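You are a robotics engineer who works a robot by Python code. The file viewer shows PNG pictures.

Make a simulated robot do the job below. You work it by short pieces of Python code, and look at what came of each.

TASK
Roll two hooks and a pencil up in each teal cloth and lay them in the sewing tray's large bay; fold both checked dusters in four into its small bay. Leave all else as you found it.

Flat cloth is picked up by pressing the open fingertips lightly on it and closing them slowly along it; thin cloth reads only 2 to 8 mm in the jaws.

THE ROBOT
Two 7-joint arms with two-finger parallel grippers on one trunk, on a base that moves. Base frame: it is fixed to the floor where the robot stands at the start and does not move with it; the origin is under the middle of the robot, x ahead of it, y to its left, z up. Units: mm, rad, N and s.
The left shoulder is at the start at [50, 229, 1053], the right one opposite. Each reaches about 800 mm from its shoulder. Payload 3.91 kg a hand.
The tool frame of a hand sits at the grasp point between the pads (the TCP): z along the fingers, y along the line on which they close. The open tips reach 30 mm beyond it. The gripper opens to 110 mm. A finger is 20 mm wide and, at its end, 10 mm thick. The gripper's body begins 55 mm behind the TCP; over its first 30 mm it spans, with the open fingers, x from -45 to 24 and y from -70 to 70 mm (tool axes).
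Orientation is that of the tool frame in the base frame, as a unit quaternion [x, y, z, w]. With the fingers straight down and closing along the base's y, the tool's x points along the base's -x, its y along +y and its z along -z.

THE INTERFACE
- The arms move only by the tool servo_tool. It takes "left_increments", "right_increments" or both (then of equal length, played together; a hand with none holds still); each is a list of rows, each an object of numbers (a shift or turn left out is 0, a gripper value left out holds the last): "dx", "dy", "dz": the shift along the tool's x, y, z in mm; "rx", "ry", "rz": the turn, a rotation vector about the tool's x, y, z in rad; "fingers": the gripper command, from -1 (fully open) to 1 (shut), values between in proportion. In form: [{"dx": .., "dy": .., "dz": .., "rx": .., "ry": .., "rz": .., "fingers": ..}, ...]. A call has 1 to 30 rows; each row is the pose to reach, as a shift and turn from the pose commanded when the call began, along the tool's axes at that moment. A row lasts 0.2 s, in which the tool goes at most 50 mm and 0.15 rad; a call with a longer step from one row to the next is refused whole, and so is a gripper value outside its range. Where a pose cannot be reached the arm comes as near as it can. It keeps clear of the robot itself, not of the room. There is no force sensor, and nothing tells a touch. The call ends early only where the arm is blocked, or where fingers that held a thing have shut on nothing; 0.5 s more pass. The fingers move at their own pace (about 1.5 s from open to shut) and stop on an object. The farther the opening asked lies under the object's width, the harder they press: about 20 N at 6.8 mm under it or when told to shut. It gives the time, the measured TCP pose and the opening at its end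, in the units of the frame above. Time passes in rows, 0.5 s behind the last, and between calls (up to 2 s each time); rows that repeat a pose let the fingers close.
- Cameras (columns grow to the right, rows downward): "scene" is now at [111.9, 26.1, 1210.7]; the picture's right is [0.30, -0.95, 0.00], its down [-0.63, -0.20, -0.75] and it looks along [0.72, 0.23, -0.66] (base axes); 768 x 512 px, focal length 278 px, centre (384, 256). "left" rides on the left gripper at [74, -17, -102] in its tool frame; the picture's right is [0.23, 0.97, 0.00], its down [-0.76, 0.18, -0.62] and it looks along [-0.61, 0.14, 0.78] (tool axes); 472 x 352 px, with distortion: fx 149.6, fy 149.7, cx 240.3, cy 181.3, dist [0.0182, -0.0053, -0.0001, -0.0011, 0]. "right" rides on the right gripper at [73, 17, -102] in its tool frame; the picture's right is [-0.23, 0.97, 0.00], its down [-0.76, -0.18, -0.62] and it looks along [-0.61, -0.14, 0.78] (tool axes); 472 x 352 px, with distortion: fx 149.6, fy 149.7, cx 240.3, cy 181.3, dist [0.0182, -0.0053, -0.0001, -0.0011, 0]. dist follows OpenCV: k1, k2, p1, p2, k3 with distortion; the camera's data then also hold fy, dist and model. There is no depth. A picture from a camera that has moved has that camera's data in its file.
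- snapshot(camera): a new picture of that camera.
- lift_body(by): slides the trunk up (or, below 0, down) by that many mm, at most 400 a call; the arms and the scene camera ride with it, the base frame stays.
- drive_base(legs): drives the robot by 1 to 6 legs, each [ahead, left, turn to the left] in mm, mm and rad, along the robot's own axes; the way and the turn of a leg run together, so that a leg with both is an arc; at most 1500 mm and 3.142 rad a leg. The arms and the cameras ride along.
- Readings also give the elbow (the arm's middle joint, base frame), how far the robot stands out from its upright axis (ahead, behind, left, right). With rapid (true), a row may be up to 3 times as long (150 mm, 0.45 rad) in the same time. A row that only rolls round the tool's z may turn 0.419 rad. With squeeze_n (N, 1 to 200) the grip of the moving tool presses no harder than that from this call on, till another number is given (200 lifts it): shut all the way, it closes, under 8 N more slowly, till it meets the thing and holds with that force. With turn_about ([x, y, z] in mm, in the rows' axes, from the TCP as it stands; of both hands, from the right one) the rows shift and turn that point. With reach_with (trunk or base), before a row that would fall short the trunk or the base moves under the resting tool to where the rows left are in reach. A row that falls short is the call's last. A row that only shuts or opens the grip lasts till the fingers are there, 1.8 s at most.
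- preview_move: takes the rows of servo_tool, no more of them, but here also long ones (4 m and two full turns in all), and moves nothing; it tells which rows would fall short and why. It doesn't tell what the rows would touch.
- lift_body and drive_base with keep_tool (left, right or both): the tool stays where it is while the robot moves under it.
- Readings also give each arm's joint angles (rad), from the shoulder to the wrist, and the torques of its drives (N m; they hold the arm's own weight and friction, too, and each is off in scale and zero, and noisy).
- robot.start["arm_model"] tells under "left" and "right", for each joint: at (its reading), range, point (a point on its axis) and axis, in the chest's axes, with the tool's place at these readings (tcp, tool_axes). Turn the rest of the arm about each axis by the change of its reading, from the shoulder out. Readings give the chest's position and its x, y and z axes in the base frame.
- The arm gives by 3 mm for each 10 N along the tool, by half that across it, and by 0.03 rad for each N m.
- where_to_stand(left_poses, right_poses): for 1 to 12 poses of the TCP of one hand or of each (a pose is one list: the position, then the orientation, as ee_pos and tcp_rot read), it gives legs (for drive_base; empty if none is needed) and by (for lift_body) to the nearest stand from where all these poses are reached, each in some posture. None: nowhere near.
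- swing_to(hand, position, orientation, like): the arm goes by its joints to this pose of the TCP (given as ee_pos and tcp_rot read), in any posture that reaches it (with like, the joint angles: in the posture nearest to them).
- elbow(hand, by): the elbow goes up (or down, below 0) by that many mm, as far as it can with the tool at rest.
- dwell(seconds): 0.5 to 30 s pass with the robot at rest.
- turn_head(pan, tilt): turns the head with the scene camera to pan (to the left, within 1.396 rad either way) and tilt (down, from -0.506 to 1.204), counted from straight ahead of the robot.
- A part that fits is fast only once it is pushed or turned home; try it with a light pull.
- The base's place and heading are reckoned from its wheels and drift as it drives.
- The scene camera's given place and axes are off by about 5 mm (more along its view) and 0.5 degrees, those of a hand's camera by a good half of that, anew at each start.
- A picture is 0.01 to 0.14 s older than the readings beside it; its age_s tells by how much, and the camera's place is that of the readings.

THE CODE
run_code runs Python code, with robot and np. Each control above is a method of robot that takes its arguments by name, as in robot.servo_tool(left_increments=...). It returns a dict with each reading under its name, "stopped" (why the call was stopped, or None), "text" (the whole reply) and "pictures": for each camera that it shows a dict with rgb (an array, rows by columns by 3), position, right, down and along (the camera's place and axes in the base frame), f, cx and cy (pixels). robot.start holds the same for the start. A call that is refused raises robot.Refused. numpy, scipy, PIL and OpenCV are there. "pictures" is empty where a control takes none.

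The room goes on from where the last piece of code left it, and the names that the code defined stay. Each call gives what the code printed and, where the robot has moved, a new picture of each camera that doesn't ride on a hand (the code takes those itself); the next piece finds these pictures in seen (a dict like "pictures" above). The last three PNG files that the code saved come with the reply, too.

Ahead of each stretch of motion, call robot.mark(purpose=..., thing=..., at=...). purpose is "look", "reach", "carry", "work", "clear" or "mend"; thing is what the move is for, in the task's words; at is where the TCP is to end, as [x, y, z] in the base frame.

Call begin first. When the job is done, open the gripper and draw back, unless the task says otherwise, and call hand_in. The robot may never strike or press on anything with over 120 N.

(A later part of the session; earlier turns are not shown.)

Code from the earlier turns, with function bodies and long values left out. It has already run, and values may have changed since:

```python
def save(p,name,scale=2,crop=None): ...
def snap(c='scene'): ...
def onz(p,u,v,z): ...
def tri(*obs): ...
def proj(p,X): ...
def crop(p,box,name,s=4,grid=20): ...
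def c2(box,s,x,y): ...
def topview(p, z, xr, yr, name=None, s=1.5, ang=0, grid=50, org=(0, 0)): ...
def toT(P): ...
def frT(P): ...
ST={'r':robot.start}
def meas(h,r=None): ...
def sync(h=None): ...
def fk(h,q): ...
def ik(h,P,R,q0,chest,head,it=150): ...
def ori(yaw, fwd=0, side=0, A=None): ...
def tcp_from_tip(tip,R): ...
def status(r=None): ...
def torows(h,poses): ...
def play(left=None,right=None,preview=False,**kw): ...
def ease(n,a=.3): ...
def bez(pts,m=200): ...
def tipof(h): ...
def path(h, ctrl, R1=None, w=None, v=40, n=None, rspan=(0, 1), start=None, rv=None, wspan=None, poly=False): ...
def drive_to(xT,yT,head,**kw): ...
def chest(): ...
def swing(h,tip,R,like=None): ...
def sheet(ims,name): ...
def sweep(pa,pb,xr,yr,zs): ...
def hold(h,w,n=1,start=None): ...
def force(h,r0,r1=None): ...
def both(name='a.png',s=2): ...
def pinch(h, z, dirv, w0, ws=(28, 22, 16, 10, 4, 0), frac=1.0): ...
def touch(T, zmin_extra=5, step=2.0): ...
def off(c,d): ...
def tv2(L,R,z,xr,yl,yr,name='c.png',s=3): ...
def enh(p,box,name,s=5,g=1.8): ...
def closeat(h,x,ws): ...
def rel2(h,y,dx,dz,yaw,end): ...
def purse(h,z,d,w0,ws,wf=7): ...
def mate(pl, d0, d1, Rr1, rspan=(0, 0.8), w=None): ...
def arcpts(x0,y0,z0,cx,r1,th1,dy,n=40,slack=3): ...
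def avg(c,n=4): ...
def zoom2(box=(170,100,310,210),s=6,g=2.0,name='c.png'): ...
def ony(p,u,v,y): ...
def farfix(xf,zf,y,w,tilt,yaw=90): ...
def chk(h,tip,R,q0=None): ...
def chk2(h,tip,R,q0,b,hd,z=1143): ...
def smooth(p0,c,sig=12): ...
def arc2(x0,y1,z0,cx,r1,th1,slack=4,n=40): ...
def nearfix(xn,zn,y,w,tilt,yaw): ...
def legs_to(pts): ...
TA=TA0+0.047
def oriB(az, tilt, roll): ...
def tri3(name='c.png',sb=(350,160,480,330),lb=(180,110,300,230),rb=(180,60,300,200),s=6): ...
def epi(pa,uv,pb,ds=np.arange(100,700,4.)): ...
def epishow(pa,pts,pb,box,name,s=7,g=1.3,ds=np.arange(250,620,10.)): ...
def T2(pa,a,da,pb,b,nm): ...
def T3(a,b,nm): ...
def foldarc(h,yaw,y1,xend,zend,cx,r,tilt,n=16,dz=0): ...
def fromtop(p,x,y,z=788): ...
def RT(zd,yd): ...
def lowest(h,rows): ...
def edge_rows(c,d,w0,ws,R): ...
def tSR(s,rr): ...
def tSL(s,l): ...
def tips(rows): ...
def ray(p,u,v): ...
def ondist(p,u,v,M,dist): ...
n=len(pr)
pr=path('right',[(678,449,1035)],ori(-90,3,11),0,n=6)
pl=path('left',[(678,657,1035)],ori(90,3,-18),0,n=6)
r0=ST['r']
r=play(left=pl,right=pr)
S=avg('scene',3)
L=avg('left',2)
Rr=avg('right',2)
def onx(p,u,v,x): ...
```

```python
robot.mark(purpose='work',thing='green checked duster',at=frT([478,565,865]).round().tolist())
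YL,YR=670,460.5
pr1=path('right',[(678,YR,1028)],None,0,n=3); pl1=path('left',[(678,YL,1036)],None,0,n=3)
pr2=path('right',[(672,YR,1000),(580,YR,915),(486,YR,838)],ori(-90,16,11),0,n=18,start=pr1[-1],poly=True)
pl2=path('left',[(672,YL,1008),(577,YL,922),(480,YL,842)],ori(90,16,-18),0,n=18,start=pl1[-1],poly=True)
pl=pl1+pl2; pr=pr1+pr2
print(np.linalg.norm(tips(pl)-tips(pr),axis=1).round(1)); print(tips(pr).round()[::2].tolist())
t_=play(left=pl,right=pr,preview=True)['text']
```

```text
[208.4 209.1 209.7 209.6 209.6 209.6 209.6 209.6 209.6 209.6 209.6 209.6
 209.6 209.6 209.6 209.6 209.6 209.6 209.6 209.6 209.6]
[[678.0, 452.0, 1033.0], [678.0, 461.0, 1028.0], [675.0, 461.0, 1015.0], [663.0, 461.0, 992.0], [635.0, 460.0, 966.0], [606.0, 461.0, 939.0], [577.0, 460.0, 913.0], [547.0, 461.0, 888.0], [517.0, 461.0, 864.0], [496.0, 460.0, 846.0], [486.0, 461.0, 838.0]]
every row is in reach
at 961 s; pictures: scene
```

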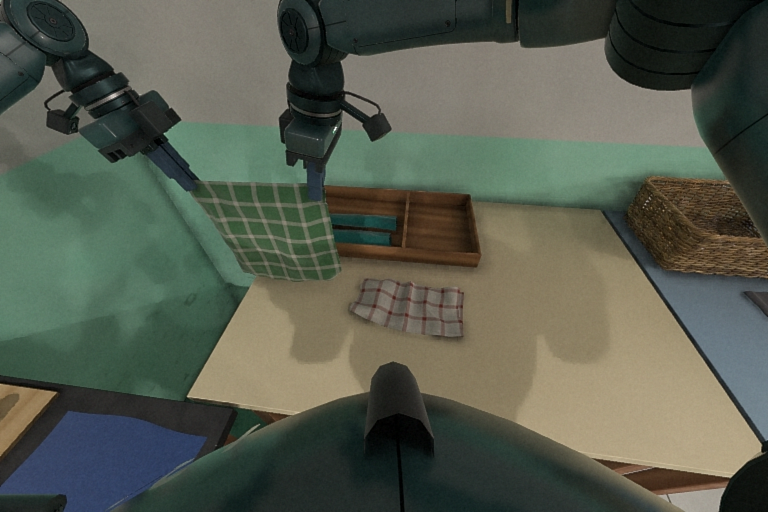

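```python
pr1=path('right',[(692,YR,1030)],None,0,n=3); pl1=path('left',[(692,YL,1038)],None,0,n=3)
pr2=path('right',[(486,YR,838)],ori(-90,16,11),0,n=16,start=pr1[-1])
pl2=path('left',[(480,YL,842)],ori(90,16,-18),0,n=16,start=pl1[-1])
pl=pl1+pl2; pr=pr1+pr2
t_=play(left=pl,right=pr,preview=True)['text']
assert 'every' in t_ and 'short' not in t_
r=play(left=pl,right=pr); status()
S=avg('scene',3); L=avg('left',3); Rr=avg('right',3)
a=topview(S,787,(440,740),(400,720),'a.png',s=3.3,ang=TA,grid=20)
b=topview(L,787,(440,740),(400,720),'b.png',s=3.3,ang=TA,grid=20)
c=topview(Rr,787,(440,740),(400,720),'c.png',s=3.3,ang=TA,grid=20)
```

```text
every row is in reach
left tipT [479.7 670.2 842.3] w 2.0 err [-0.2  0.2  0.4] 0.004 q [ 1.    1.74 -1.42  2.15  1.69 -0.83 -1.44] tq [5.25, 6.43, 5.41, 1.02, 0.11, 0.4, 0.08]
right tipT [487.5 460.  838.3] w 2.0 err [ 1.6 -0.5  0.3] 0.004 q [ 1.83 -0.3  -2.05  1.8   1.32 -1.    0.74] tq [11.07, 1.37, 5.46, -1.39, -0.19, 0.13, 0.01]
t 965.9 stopped None base [134.5, 309.3, 0.345] chest [132.8, 308.3, 1143.4] out [400.0, 300.0, 600.0, 300.0]
at 966 s; pictures: scene, a.png, b.png, c.png
```

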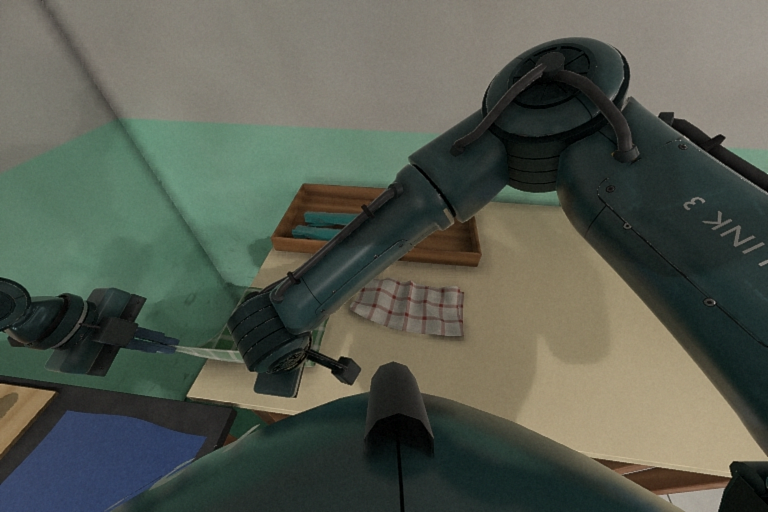

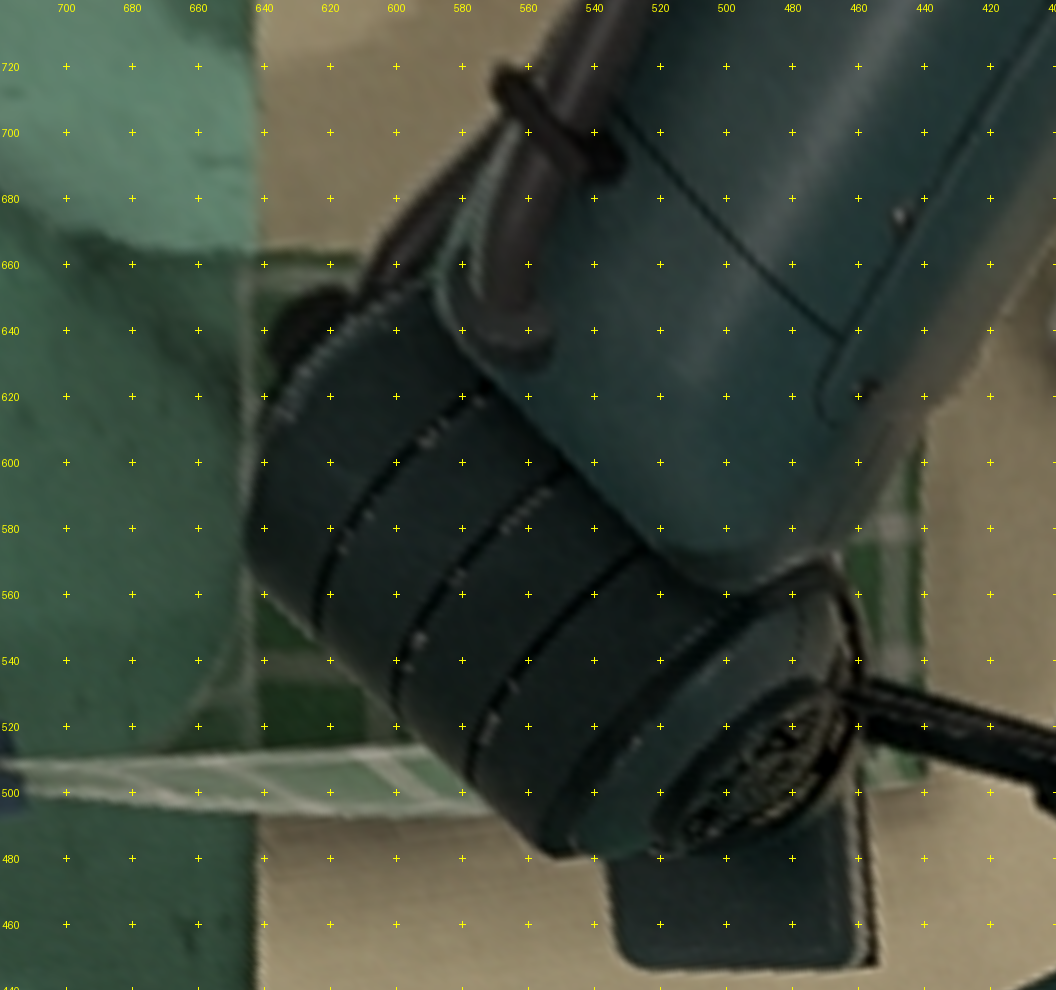

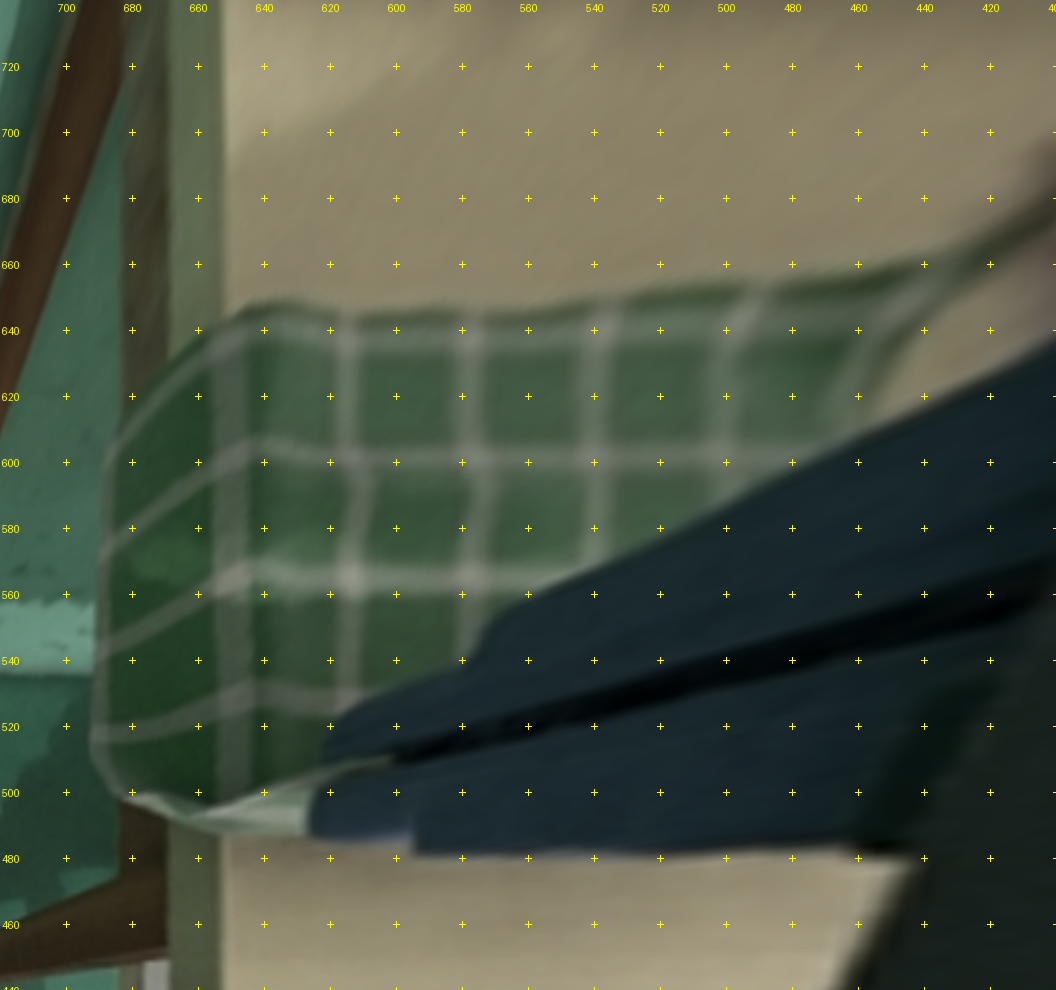

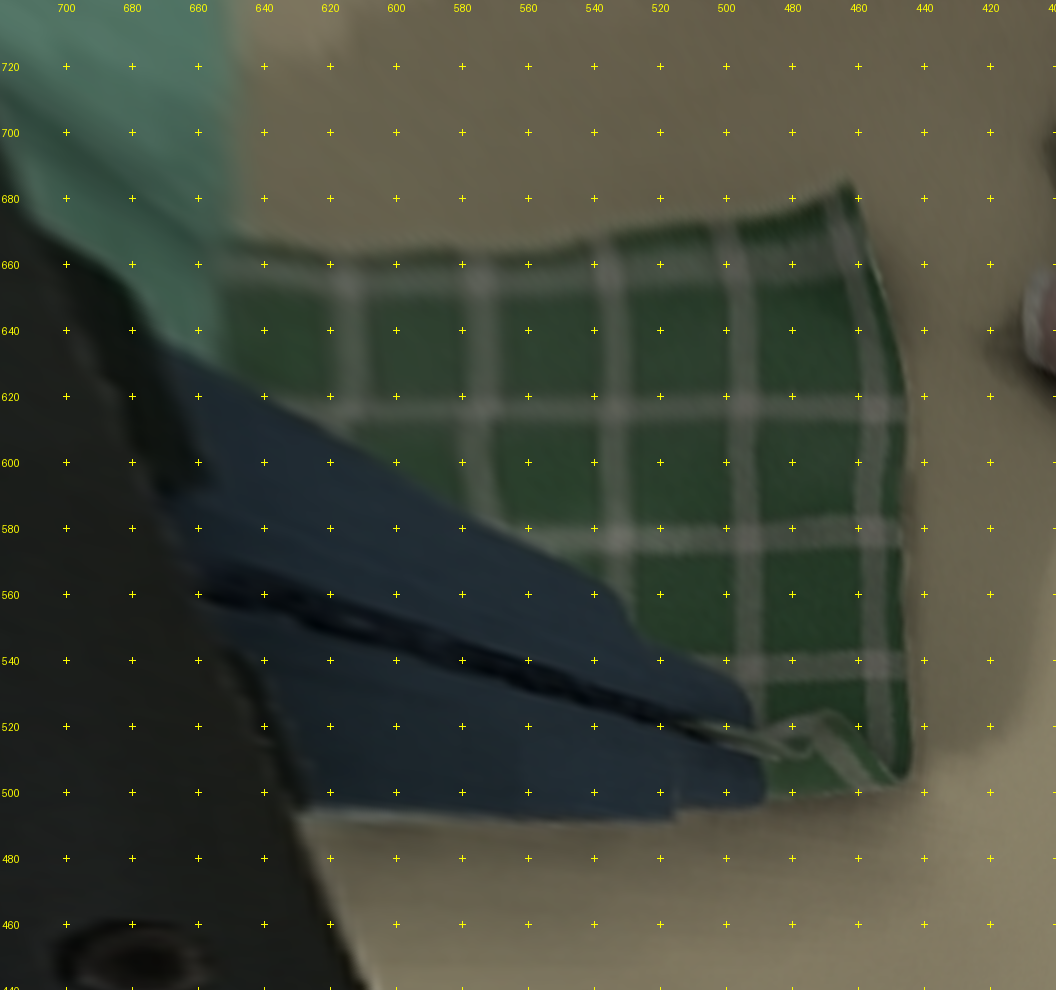

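```python
robot.mark(purpose='mend',thing='green checked duster',at=frT([478,548,865]).round().tolist())
pr1=path('right',[(590,YR,935),(690,YR-4,1022),(692,YR-17,1030)],ori(-90,3,11),0,n=12)
pl1=path('left',[(587,YL,941),(690,YL-4,1030),(692,YL-17,1038)],ori(90,3,-18),0,n=12)
YL-=17; YR-=17
pr1+=hold('right',0,2,start=pr1[-1]); pl1+=hold('left',0,2,start=pl1[-1])
pr2=path('right',[(496,YR,846)],ori(-90,14,11),0,n=16,start=pr1[-1])
pl2=path('left',[(490,YL,850)],ori(90,14,-18),0,n=16,start=pl1[-1])
pl=pl1+pl2; pr=pr1+pr2
print(np.linalg.norm(tips(pl)-tips(pr),axis=1).max(),len(pl))
t_=play(left=pl,right=pr,preview=True)['text']
assert 'every' in t_ and 'short' not in t_
r=play(left=pl,right=pr); status()
S=avg('scene',3); L=avg('left',3); Rr=avg('right',3)
a=topview(S,787,(440,740),(400,720),'a.png',s=3,ang=TA,grid=20)
b=topview(L,787,(440,740),(400,720),'b.png',s=3,ang=TA,grid=20)
c=topview(Rr,787,(440,740),(400,720),'c.png',s=3,ang=TA,grid=20)
print(toT(L['position']).round(),toT(Rr['position']).round())
```

```text
209.67584832542167 30
every row is in reach
left tipT [489.8 653.6 849.7] w 2.0 err [-0.1  0.5 -0.3] 0.004 q [ 0.99  1.68 -1.36  2.16  1.66 -0.91 -1.34] tq [6.44, 5.29, 5.61, 0.85, 0.09, 0.27, 0.08]
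right tipT [497.  443.2 845.9] w 2.0 err [ 1.2 -0.3 -0.1] 0.006 q [ 1.78 -0.19 -2.    1.85  1.31 -1.04  0.67] tq [11.2, 0.62, 5.29, -1.24, -0.38, 0.34, 0.1]
t 972.4 stopped None base [134.5, 309.3, 0.345] chest [133.1, 308.3, 1143.9] out [410.0, 300.0, 600.0, 300.0]
[449. 765. 946.] [453. 346. 955.]
at 973 s; pictures: scene, a.png, b.png, c.png
```

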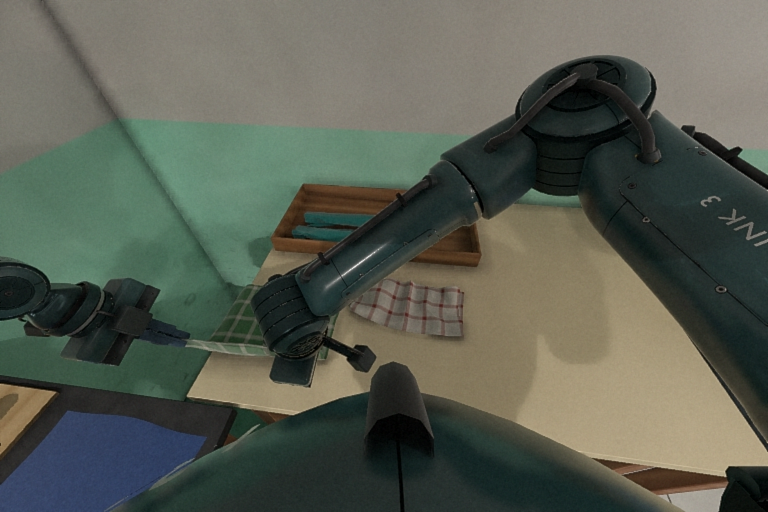

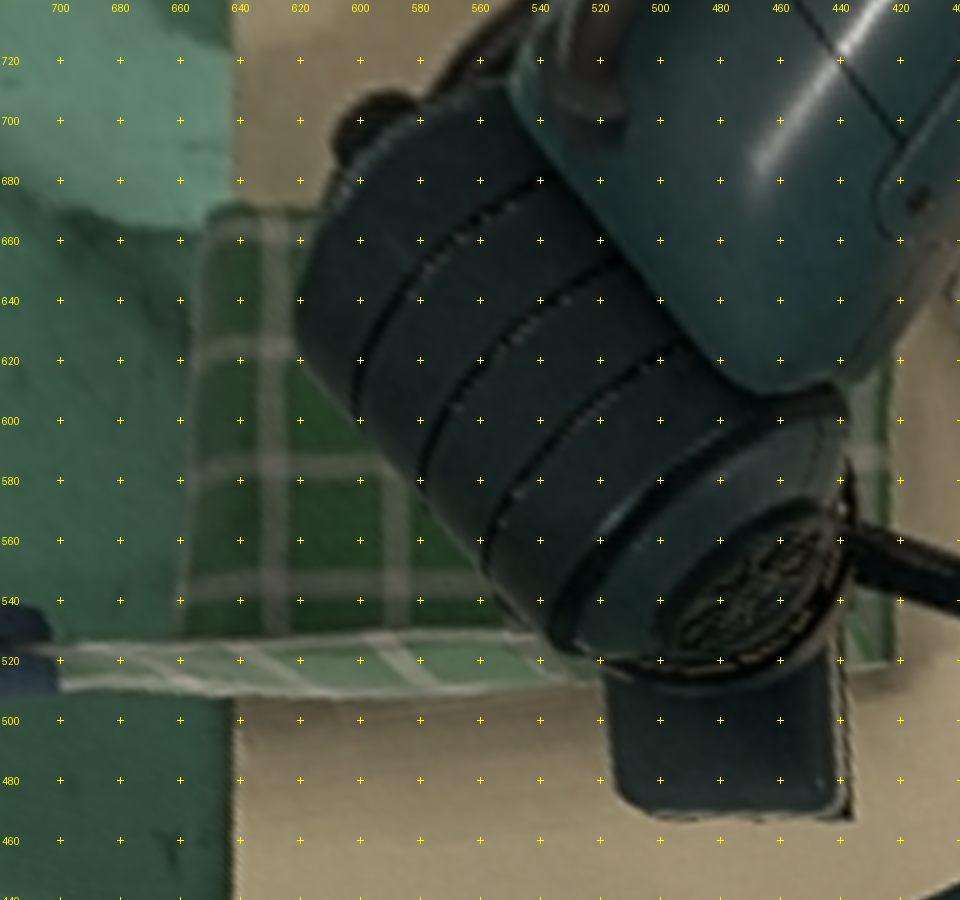

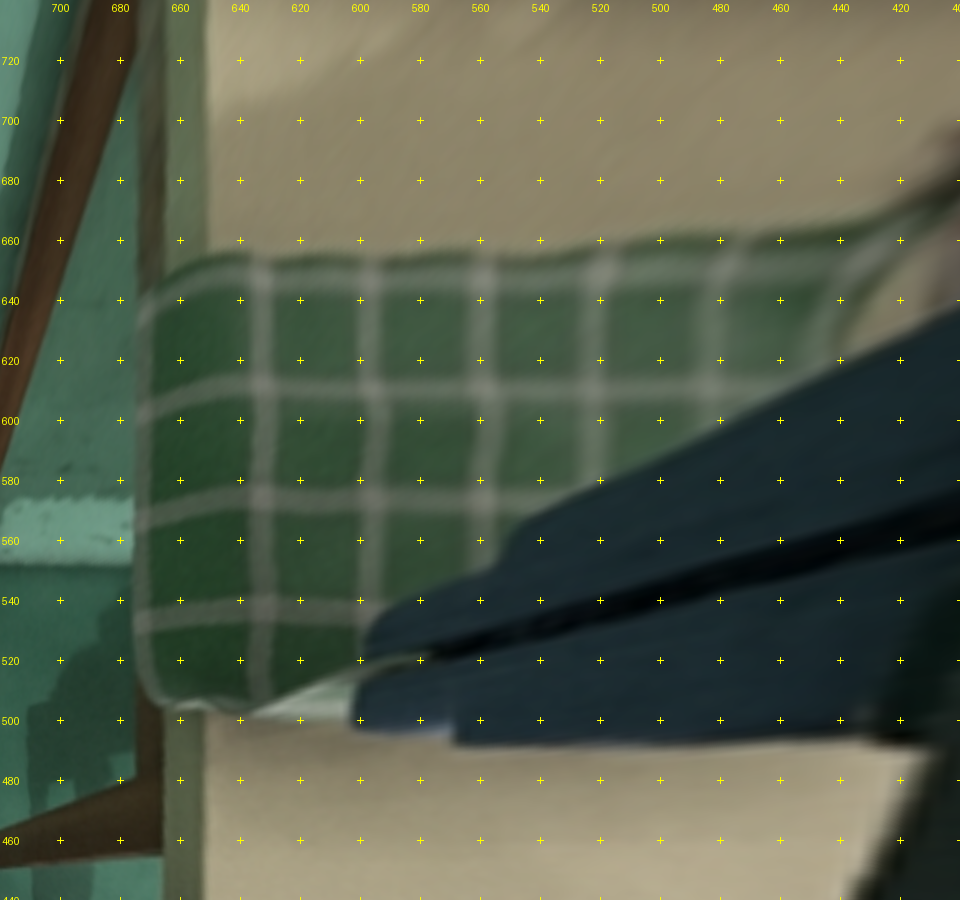

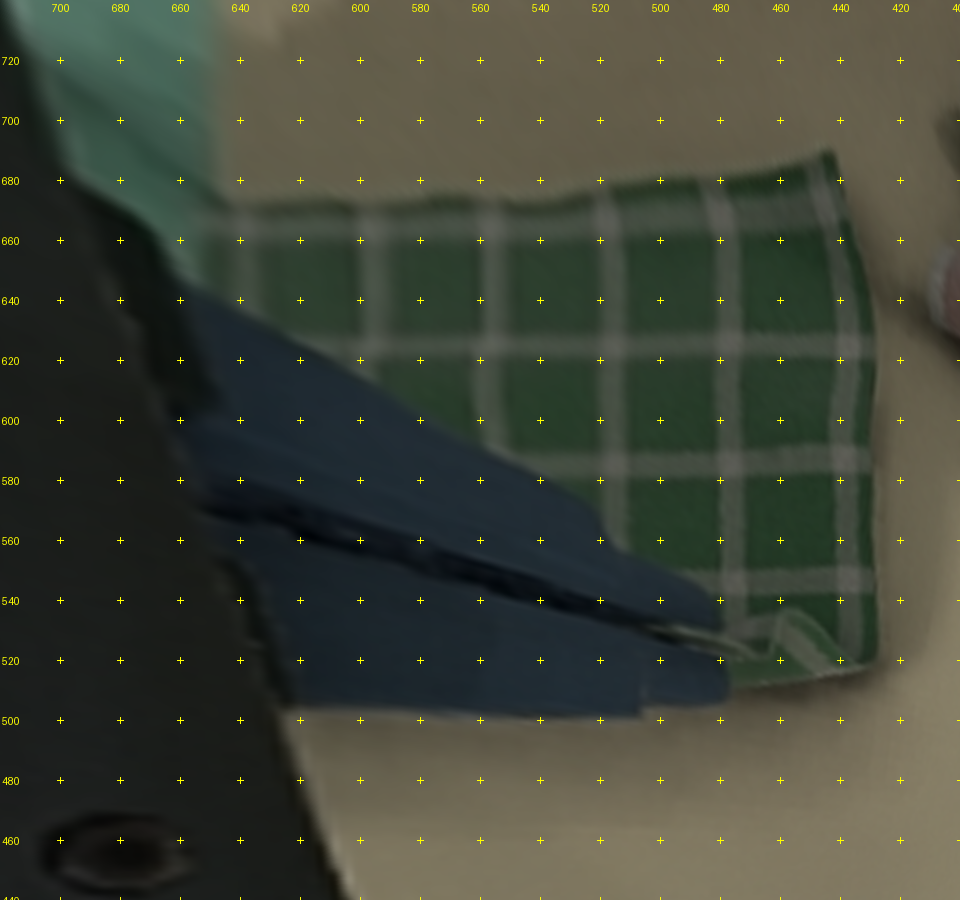

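```python
robot.mark(purpose='work',thing='green checked duster',at=frT([645,548,830]).round().tolist())
arc=[(512,862),(535,871),(560,871),(585,860),(606,841),(620,820),(628,805)]
pr=path('right',[(x,YR,z) for x,z in arc],ori(-90,-24,13),0,n=16,poly=True,rspan=(0.1,0.95))
pl=path('left',[(x-2,YL,z+2) for x,z in arc],ori(90,-24,-18),0,n=16,poly=True,rspan=(0.1,0.95))
print(lowest('right',pr)[-1],lowest('left',pl)[-1])
t_=play(left=pl,right=pr,preview=True)['text']
assert 'every' in t_ and 'short' not in t_
r=play(left=pl,right=pr); status()
S=avg('scene',3); L=avg('left',3); Rr=avg('right',3)
a=topview(S,789,(500,720),(400,700),'a.png',s=3.5,ang=TA,grid=20)
enh(L,(150,70,330,210),'b.png',6,1.5); enh(Rr,(150,70,330,210),'c.png',6,1.5)
```

```text
[723, 401, 847] [720, 702, 846]
every row is in reach
left tipT [625.5 653.2 807.1] w 2.0 err [-0.6  0.2  0.1] 0.005 q [ 1.2   0.76 -1.38  0.99  1.74 -1.75 -1.41] tq [18.71, 3.07, 4.7, 1.83, 0.21, -0.36, 0.1]
right tipT [629.1 443.8 805.5] w 2.0 err [1.1 0.3 0.5] 0.003 q [ 1.36 -0.13 -1.74  0.8   2.01 -1.34 -0.56] tq [16.06, -2.62, 4.62, 0.28, 0.31, 0.22, 0.04]
t 976.1 stopped None base [134.5, 309.3, 0.345] chest [133.0, 308.3, 1143.5] out [610.0, 300.0, 490.0, 300.0]
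at 976 s; pictures: scene, a.png, b.png, c.png
```

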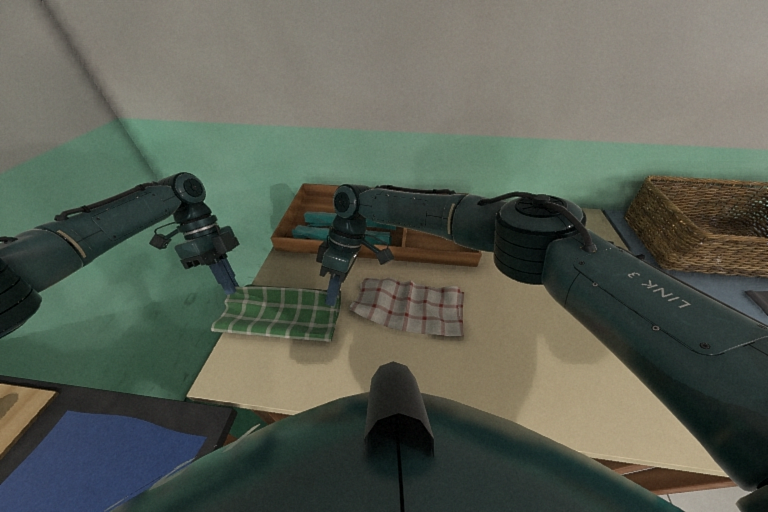

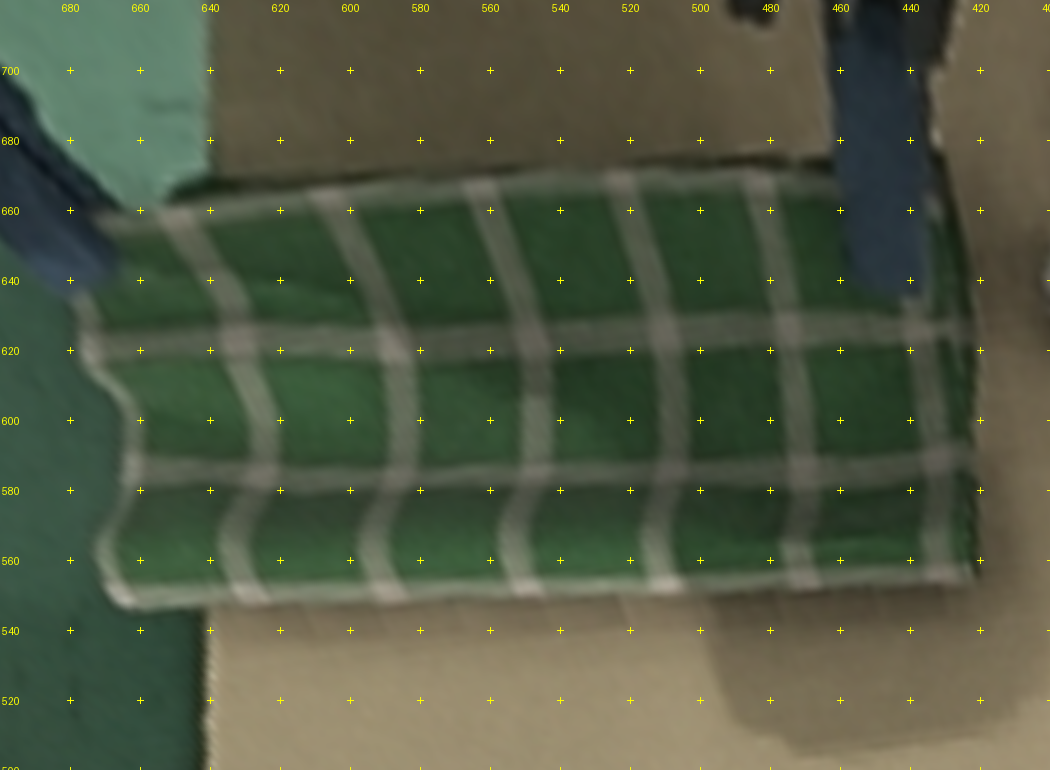

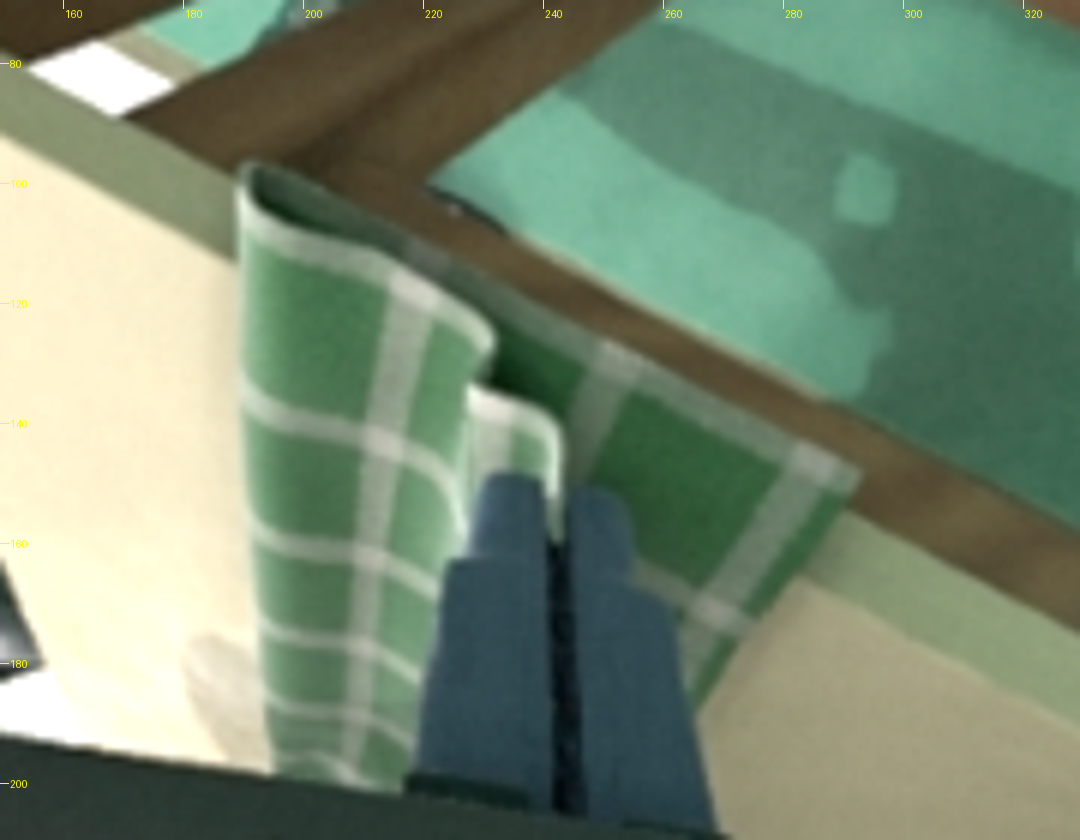

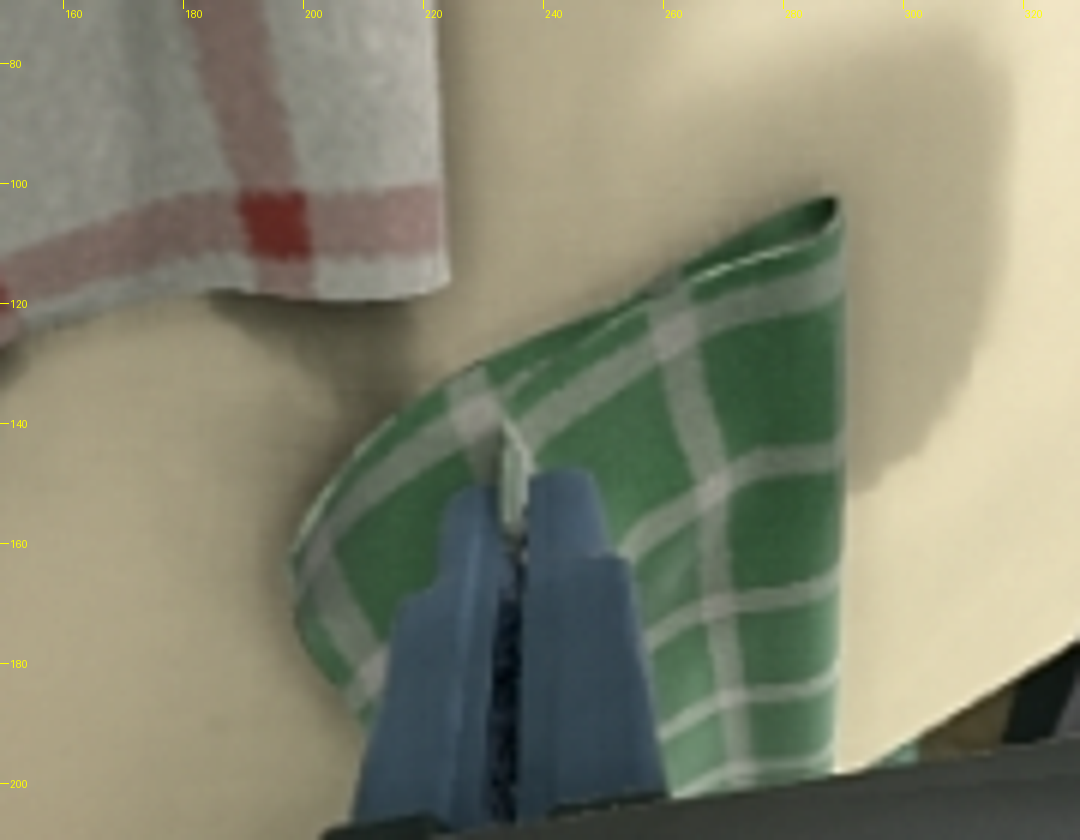

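```python
pr=path('right',[(644,YR-1,796)],ori(-90,-25,13),0,n=4)
pl=path('left',[(645,YL,797)],ori(90,-25,-18),0,n=4)
t_=play(left=pl,right=pr,preview=True)['text']
assert 'every' in t_ and 'short' not in t_
r=play(left=pl,right=pr); status()
S=avg('scene',3); L=avg('left',3); Rr=avg('right',3)
a=topview(S,789,(500,720),(400,700),'a.png',s=3.5,ang=TA,grid=20)
enh(L,(150,70,330,210),'b.png',6,1.5); enh(Rr,(150,70,330,210),'c.png',6,1.5)
```

```text
every row is in reach
left tipT [644.8 653.4 797.6] w 2.0 err [-0.3  0.5  0.5] 0.006 q [ 1.22  0.65 -1.38  0.78  1.72 -1.77 -1.5 ] tq [20.18, 2.5, 3.99, 1.42, 0.18, -0.4, 0.16]
right tipT [644.4 442.8 796.9] w 2.0 err [0.4 0.4 0.9] 0.004 q [ 1.33 -0.21 -1.73  0.61  2.01 -1.4  -0.67] tq [16.13, -1.86, 3.69, 0.23, 0.34, 0.3, 0.09]
t 977.4 stopped None base [134.5, 309.3, 0.345] chest [133.0, 308.2, 1143.4] out [630.0, 300.0, 460.0, 300.0]
at 977 s; pictures: scene, a.png, b.png, c.png
```

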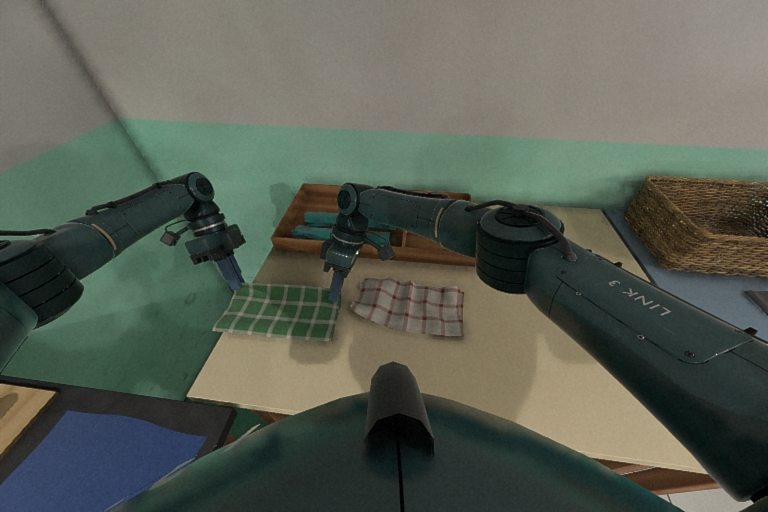

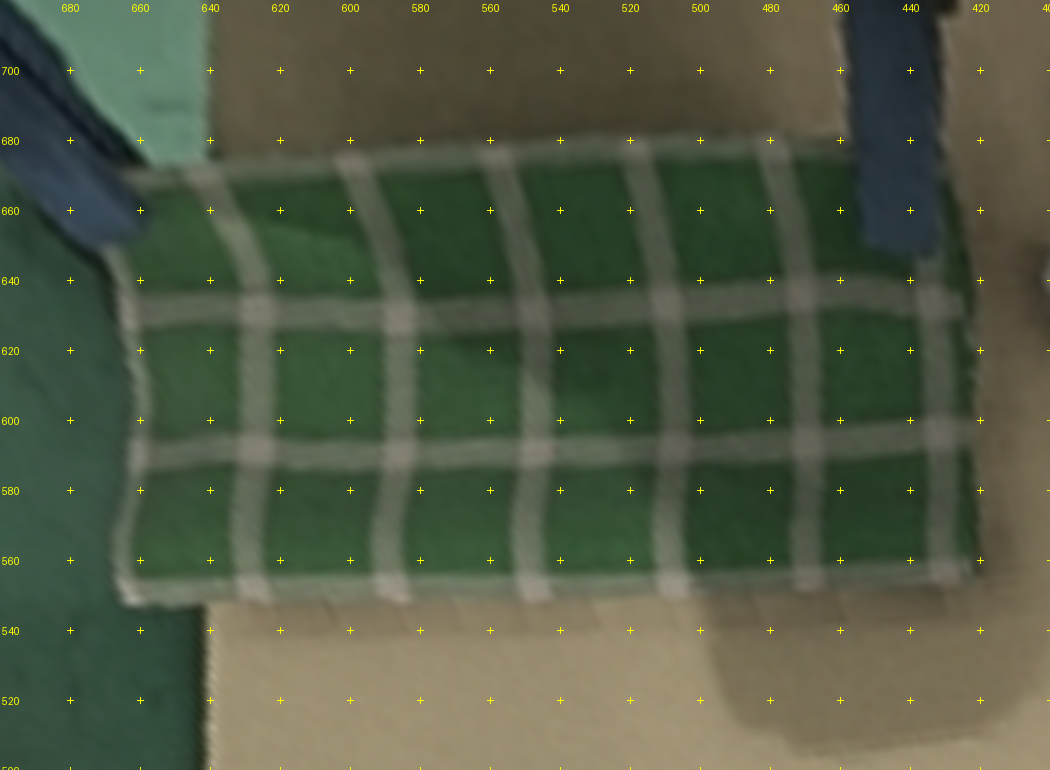

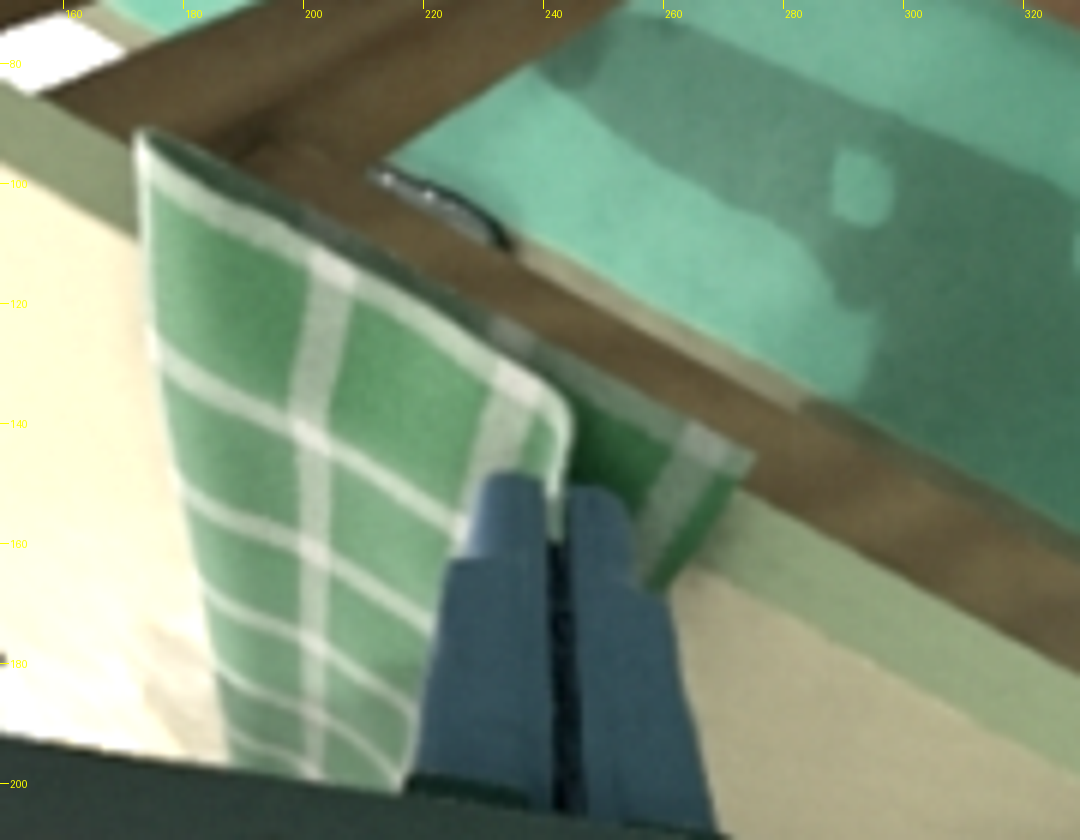

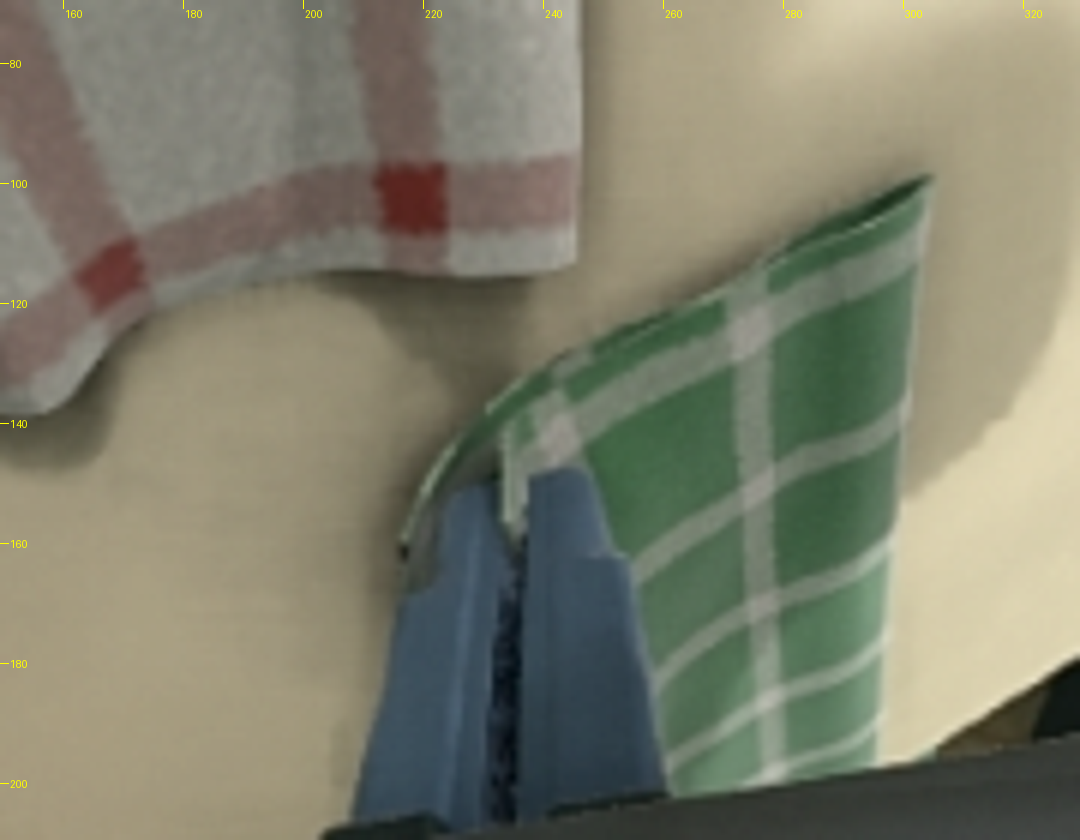

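```python
robot.mark(purpose='clear',thing='green checked duster',at=frT([640,540,900]).round().tolist())
pr=hold('right',16,1); pl=hold('left',18,1)
pr+=path('right',[(676,YR-1,795)],ori(-90,-12,13),16,n=5,start=pr[-1]); pl+=path('left',[(675,YL,796)],ori(90,-12,-18),18,n=5,start=pl[-1])
pr+=path('right',[(678,YR-3,830),(655,390,900),(630,330,960)],ori(-90,0,20),34,n=9,start=pr[-1])
pl+=path('left',[(676,YL+6,830),(645,690,890),(615,705,920)],ori(125,0,-40),40,n=9,start=pl[-1])
t_=play(left=pl,right=pr,preview=True)['text']
assert 'every' in t_ and 'short' not in t_
r=play(left=pl,right=pr); status()
S=avg('scene',3); L=avg('left',3); Rr=avg('right',3)
a=topview(S,789,(500,720),(400,700),'a.png',s=3.5,ang=TA,grid=20)
b=topview(L,785,(500,720),(400,700),'b.png',s=3.5,ang=TA,grid=20)
c=topview(Rr,788,(500,720),(400,700),'c.png',s=3.5,ang=TA,grid=20)
```

```text
every row is in reach
left tipT [614.7 705.5 920.5] w 40.0 err [-0.3  0.6  0.4] 0.006 q [ 1.17  1.15 -1.15  1.2   2.1  -1.63 -1.06] tq [15.12, 3.67, 5.81, 1.07, 0.47, -0.16, 0.06]
right tipT [631.1 329.6 960.3] w 34.0 err [ 1.2 -0.5  0.3] 0.004 q [ 1.8   0.47 -1.78  1.8   1.82 -1.08 -0.18] tq [14.07, -1.36, 7.04, -1.46, 0.12, 0.55, 0.03]
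t 981.2 stopped None base [134.5, 309.3, 0.345] chest [133.1, 308.3, 1144.2] out [540.0, 300.0, 570.0, 410.0]
at 981 s; pictures: scene, a.png, b.png, c.png
```

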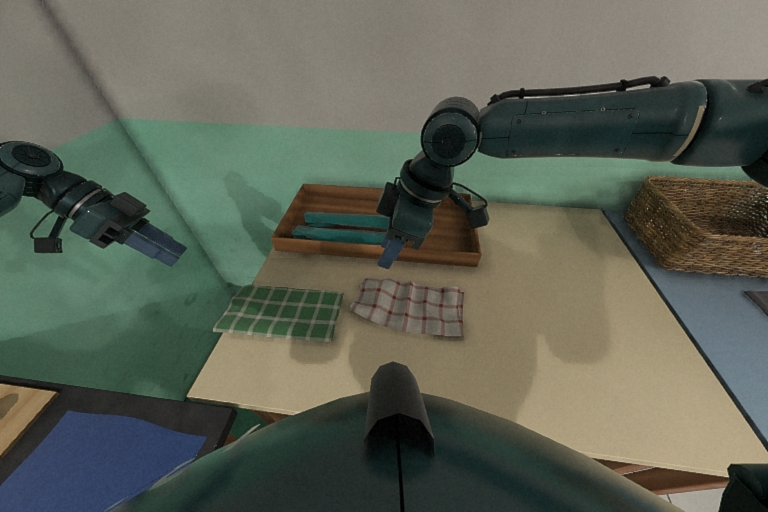

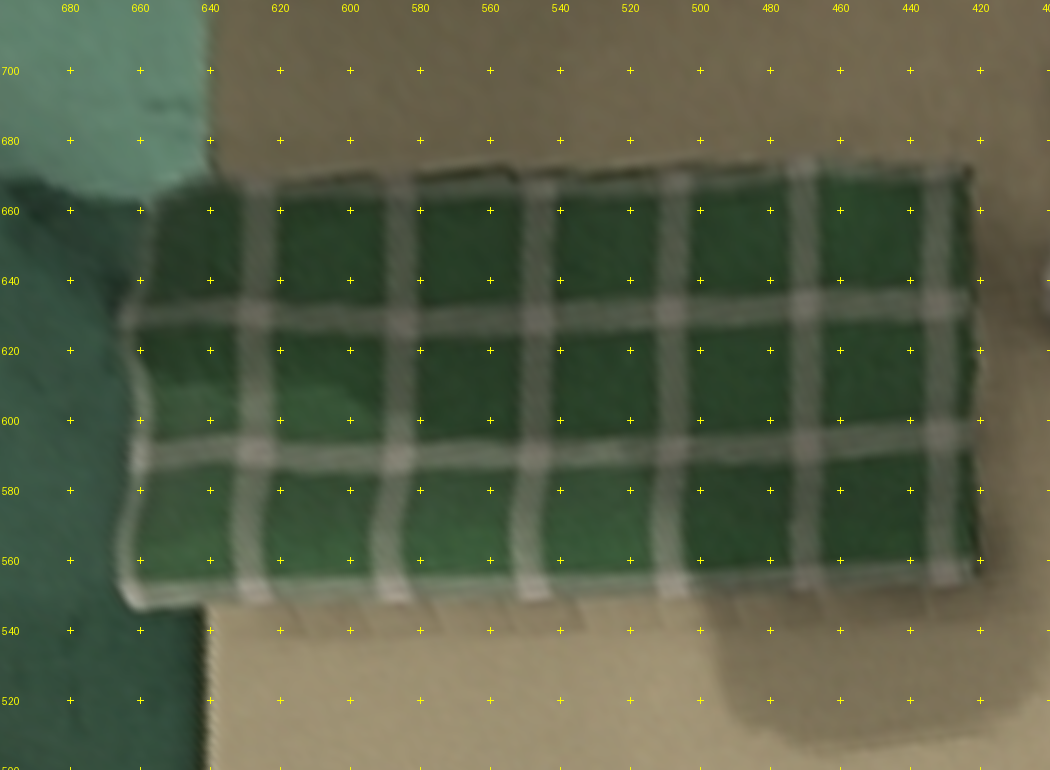

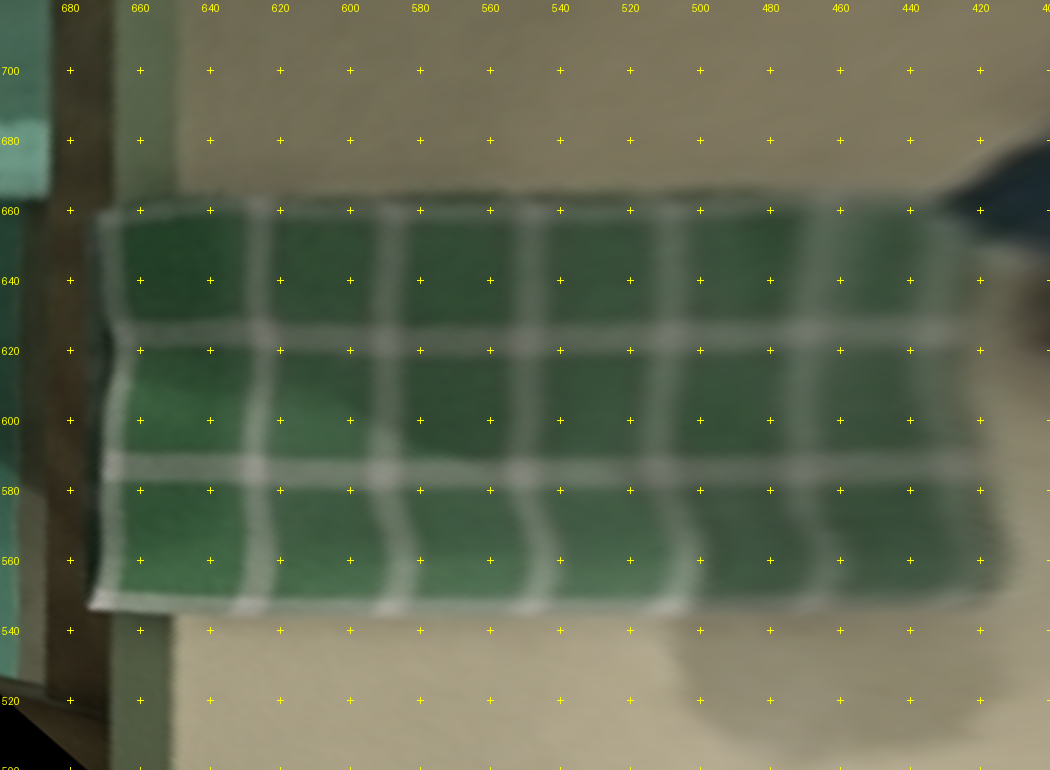

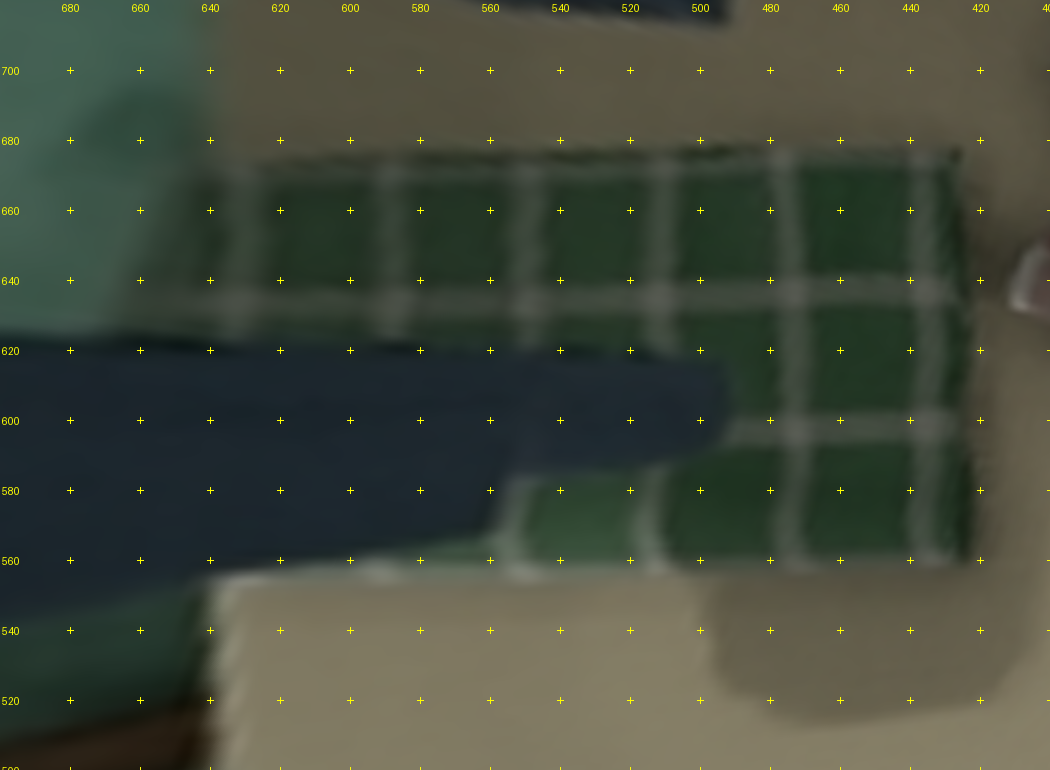

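```python
Rs=RT((0,-np.cos(np.radians(20)),-np.sin(np.radians(20))),(0,0.34,-0.94))
robot.mark(purpose='reach',thing='green checked duster',at=frT([604,676,793]).round().tolist())
r=robot.lift_body(by=-90); ST['r']=r; sync(); status()
pl=path('left',[(608,705,800),(604,690,794)],Rs,44)
p2=path('left',[(604,648,783)],None,44,n=4,start=pl[-1])
print(len(pl),lowest('left',pl+p2)[::3])
t_=play(left=pl+p2,preview=True)['text']
```

```text
left tipT [614.9 705.9 830.9] w 40.0 err [0. 0. 0.] 0.0 q [ 1.19  1.16 -1.18  1.2   2.11 -1.62 -1.06] tq [14.06, 3.49, 5.28, 1.1, 0.48, 0.04, 0.05]
right tipT [630.8 329.8 871. ] w 34.0 err [0. 0. 0.] 0.0 q [ 1.81  0.47 -1.78  1.8   1.82 -1.08 -0.18] tq [13.27, -0.76, 6.34, -1.51, -0.13, 0.77, 0.06]
t 982.9 stopped None base [134.5, 309.3, 0.345] chest [132.8, 308.4, 1053.8] out [540.0, 300.0, 570.0, 410.0]
10 [[657, 808, 852], [636, 814, 812], [604, 807, 773], [649, 794, 757], [649, 759, 748]]
every row is in reach
at 983 s; pictures: scene
```

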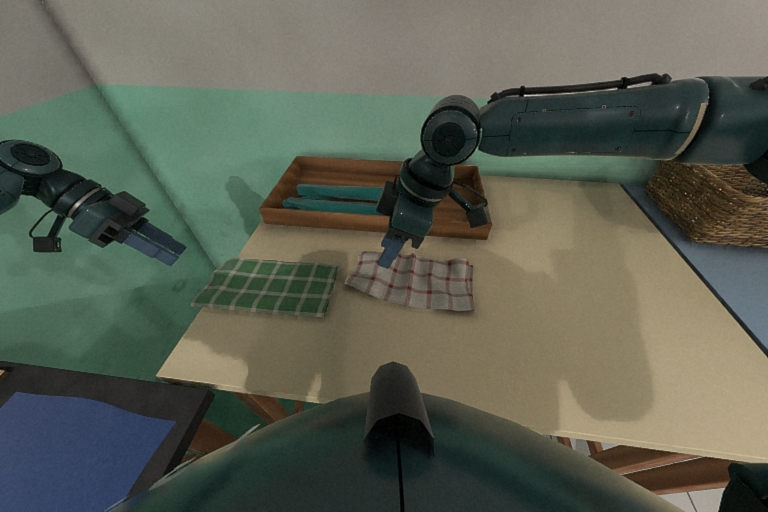

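```python
pl=path('left',[(608,705,800),(604,684,792)],Rs,44)
r=play(left=pl); status(); print(toT(r['left_elbow']).round())
S=avg('scene',3); L2=avg('left',3)
enh(S,(150,240,260,330),'a.png',9,1.5); enh(L2,(160,60,320,220),'b.png',6,1.3)
```

```text
left tipT [603.7 683.2 791. ] w 44.0 err [-0.3 -0.8 -1. ] 0.006 q [ 0.98  1.01 -1.2   0.82  2.57 -1.77 -0.41] tq [15.75, 5.92, 4.67, 0.84, 0.58, -0.56, 0.09]
right tipT [630.9 329.8 870.2] w 34.0 err [ 0.1 -0.  -0.8] 0.0 q [ 1.81  0.47 -1.78  1.8   1.82 -1.08 -0.18] tq [13.59, -0.6, 6.83, -0.85, 0.0, 0.63, 0.07]
t 985.5 stopped None base [134.5, 309.3, 0.345] chest [132.9, 308.5, 1054.1] out [520.0, 300.0, 610.0, 410.0]
[343. 774. 960.]
at 985 s; pictures: scene, a.png, b.png
```

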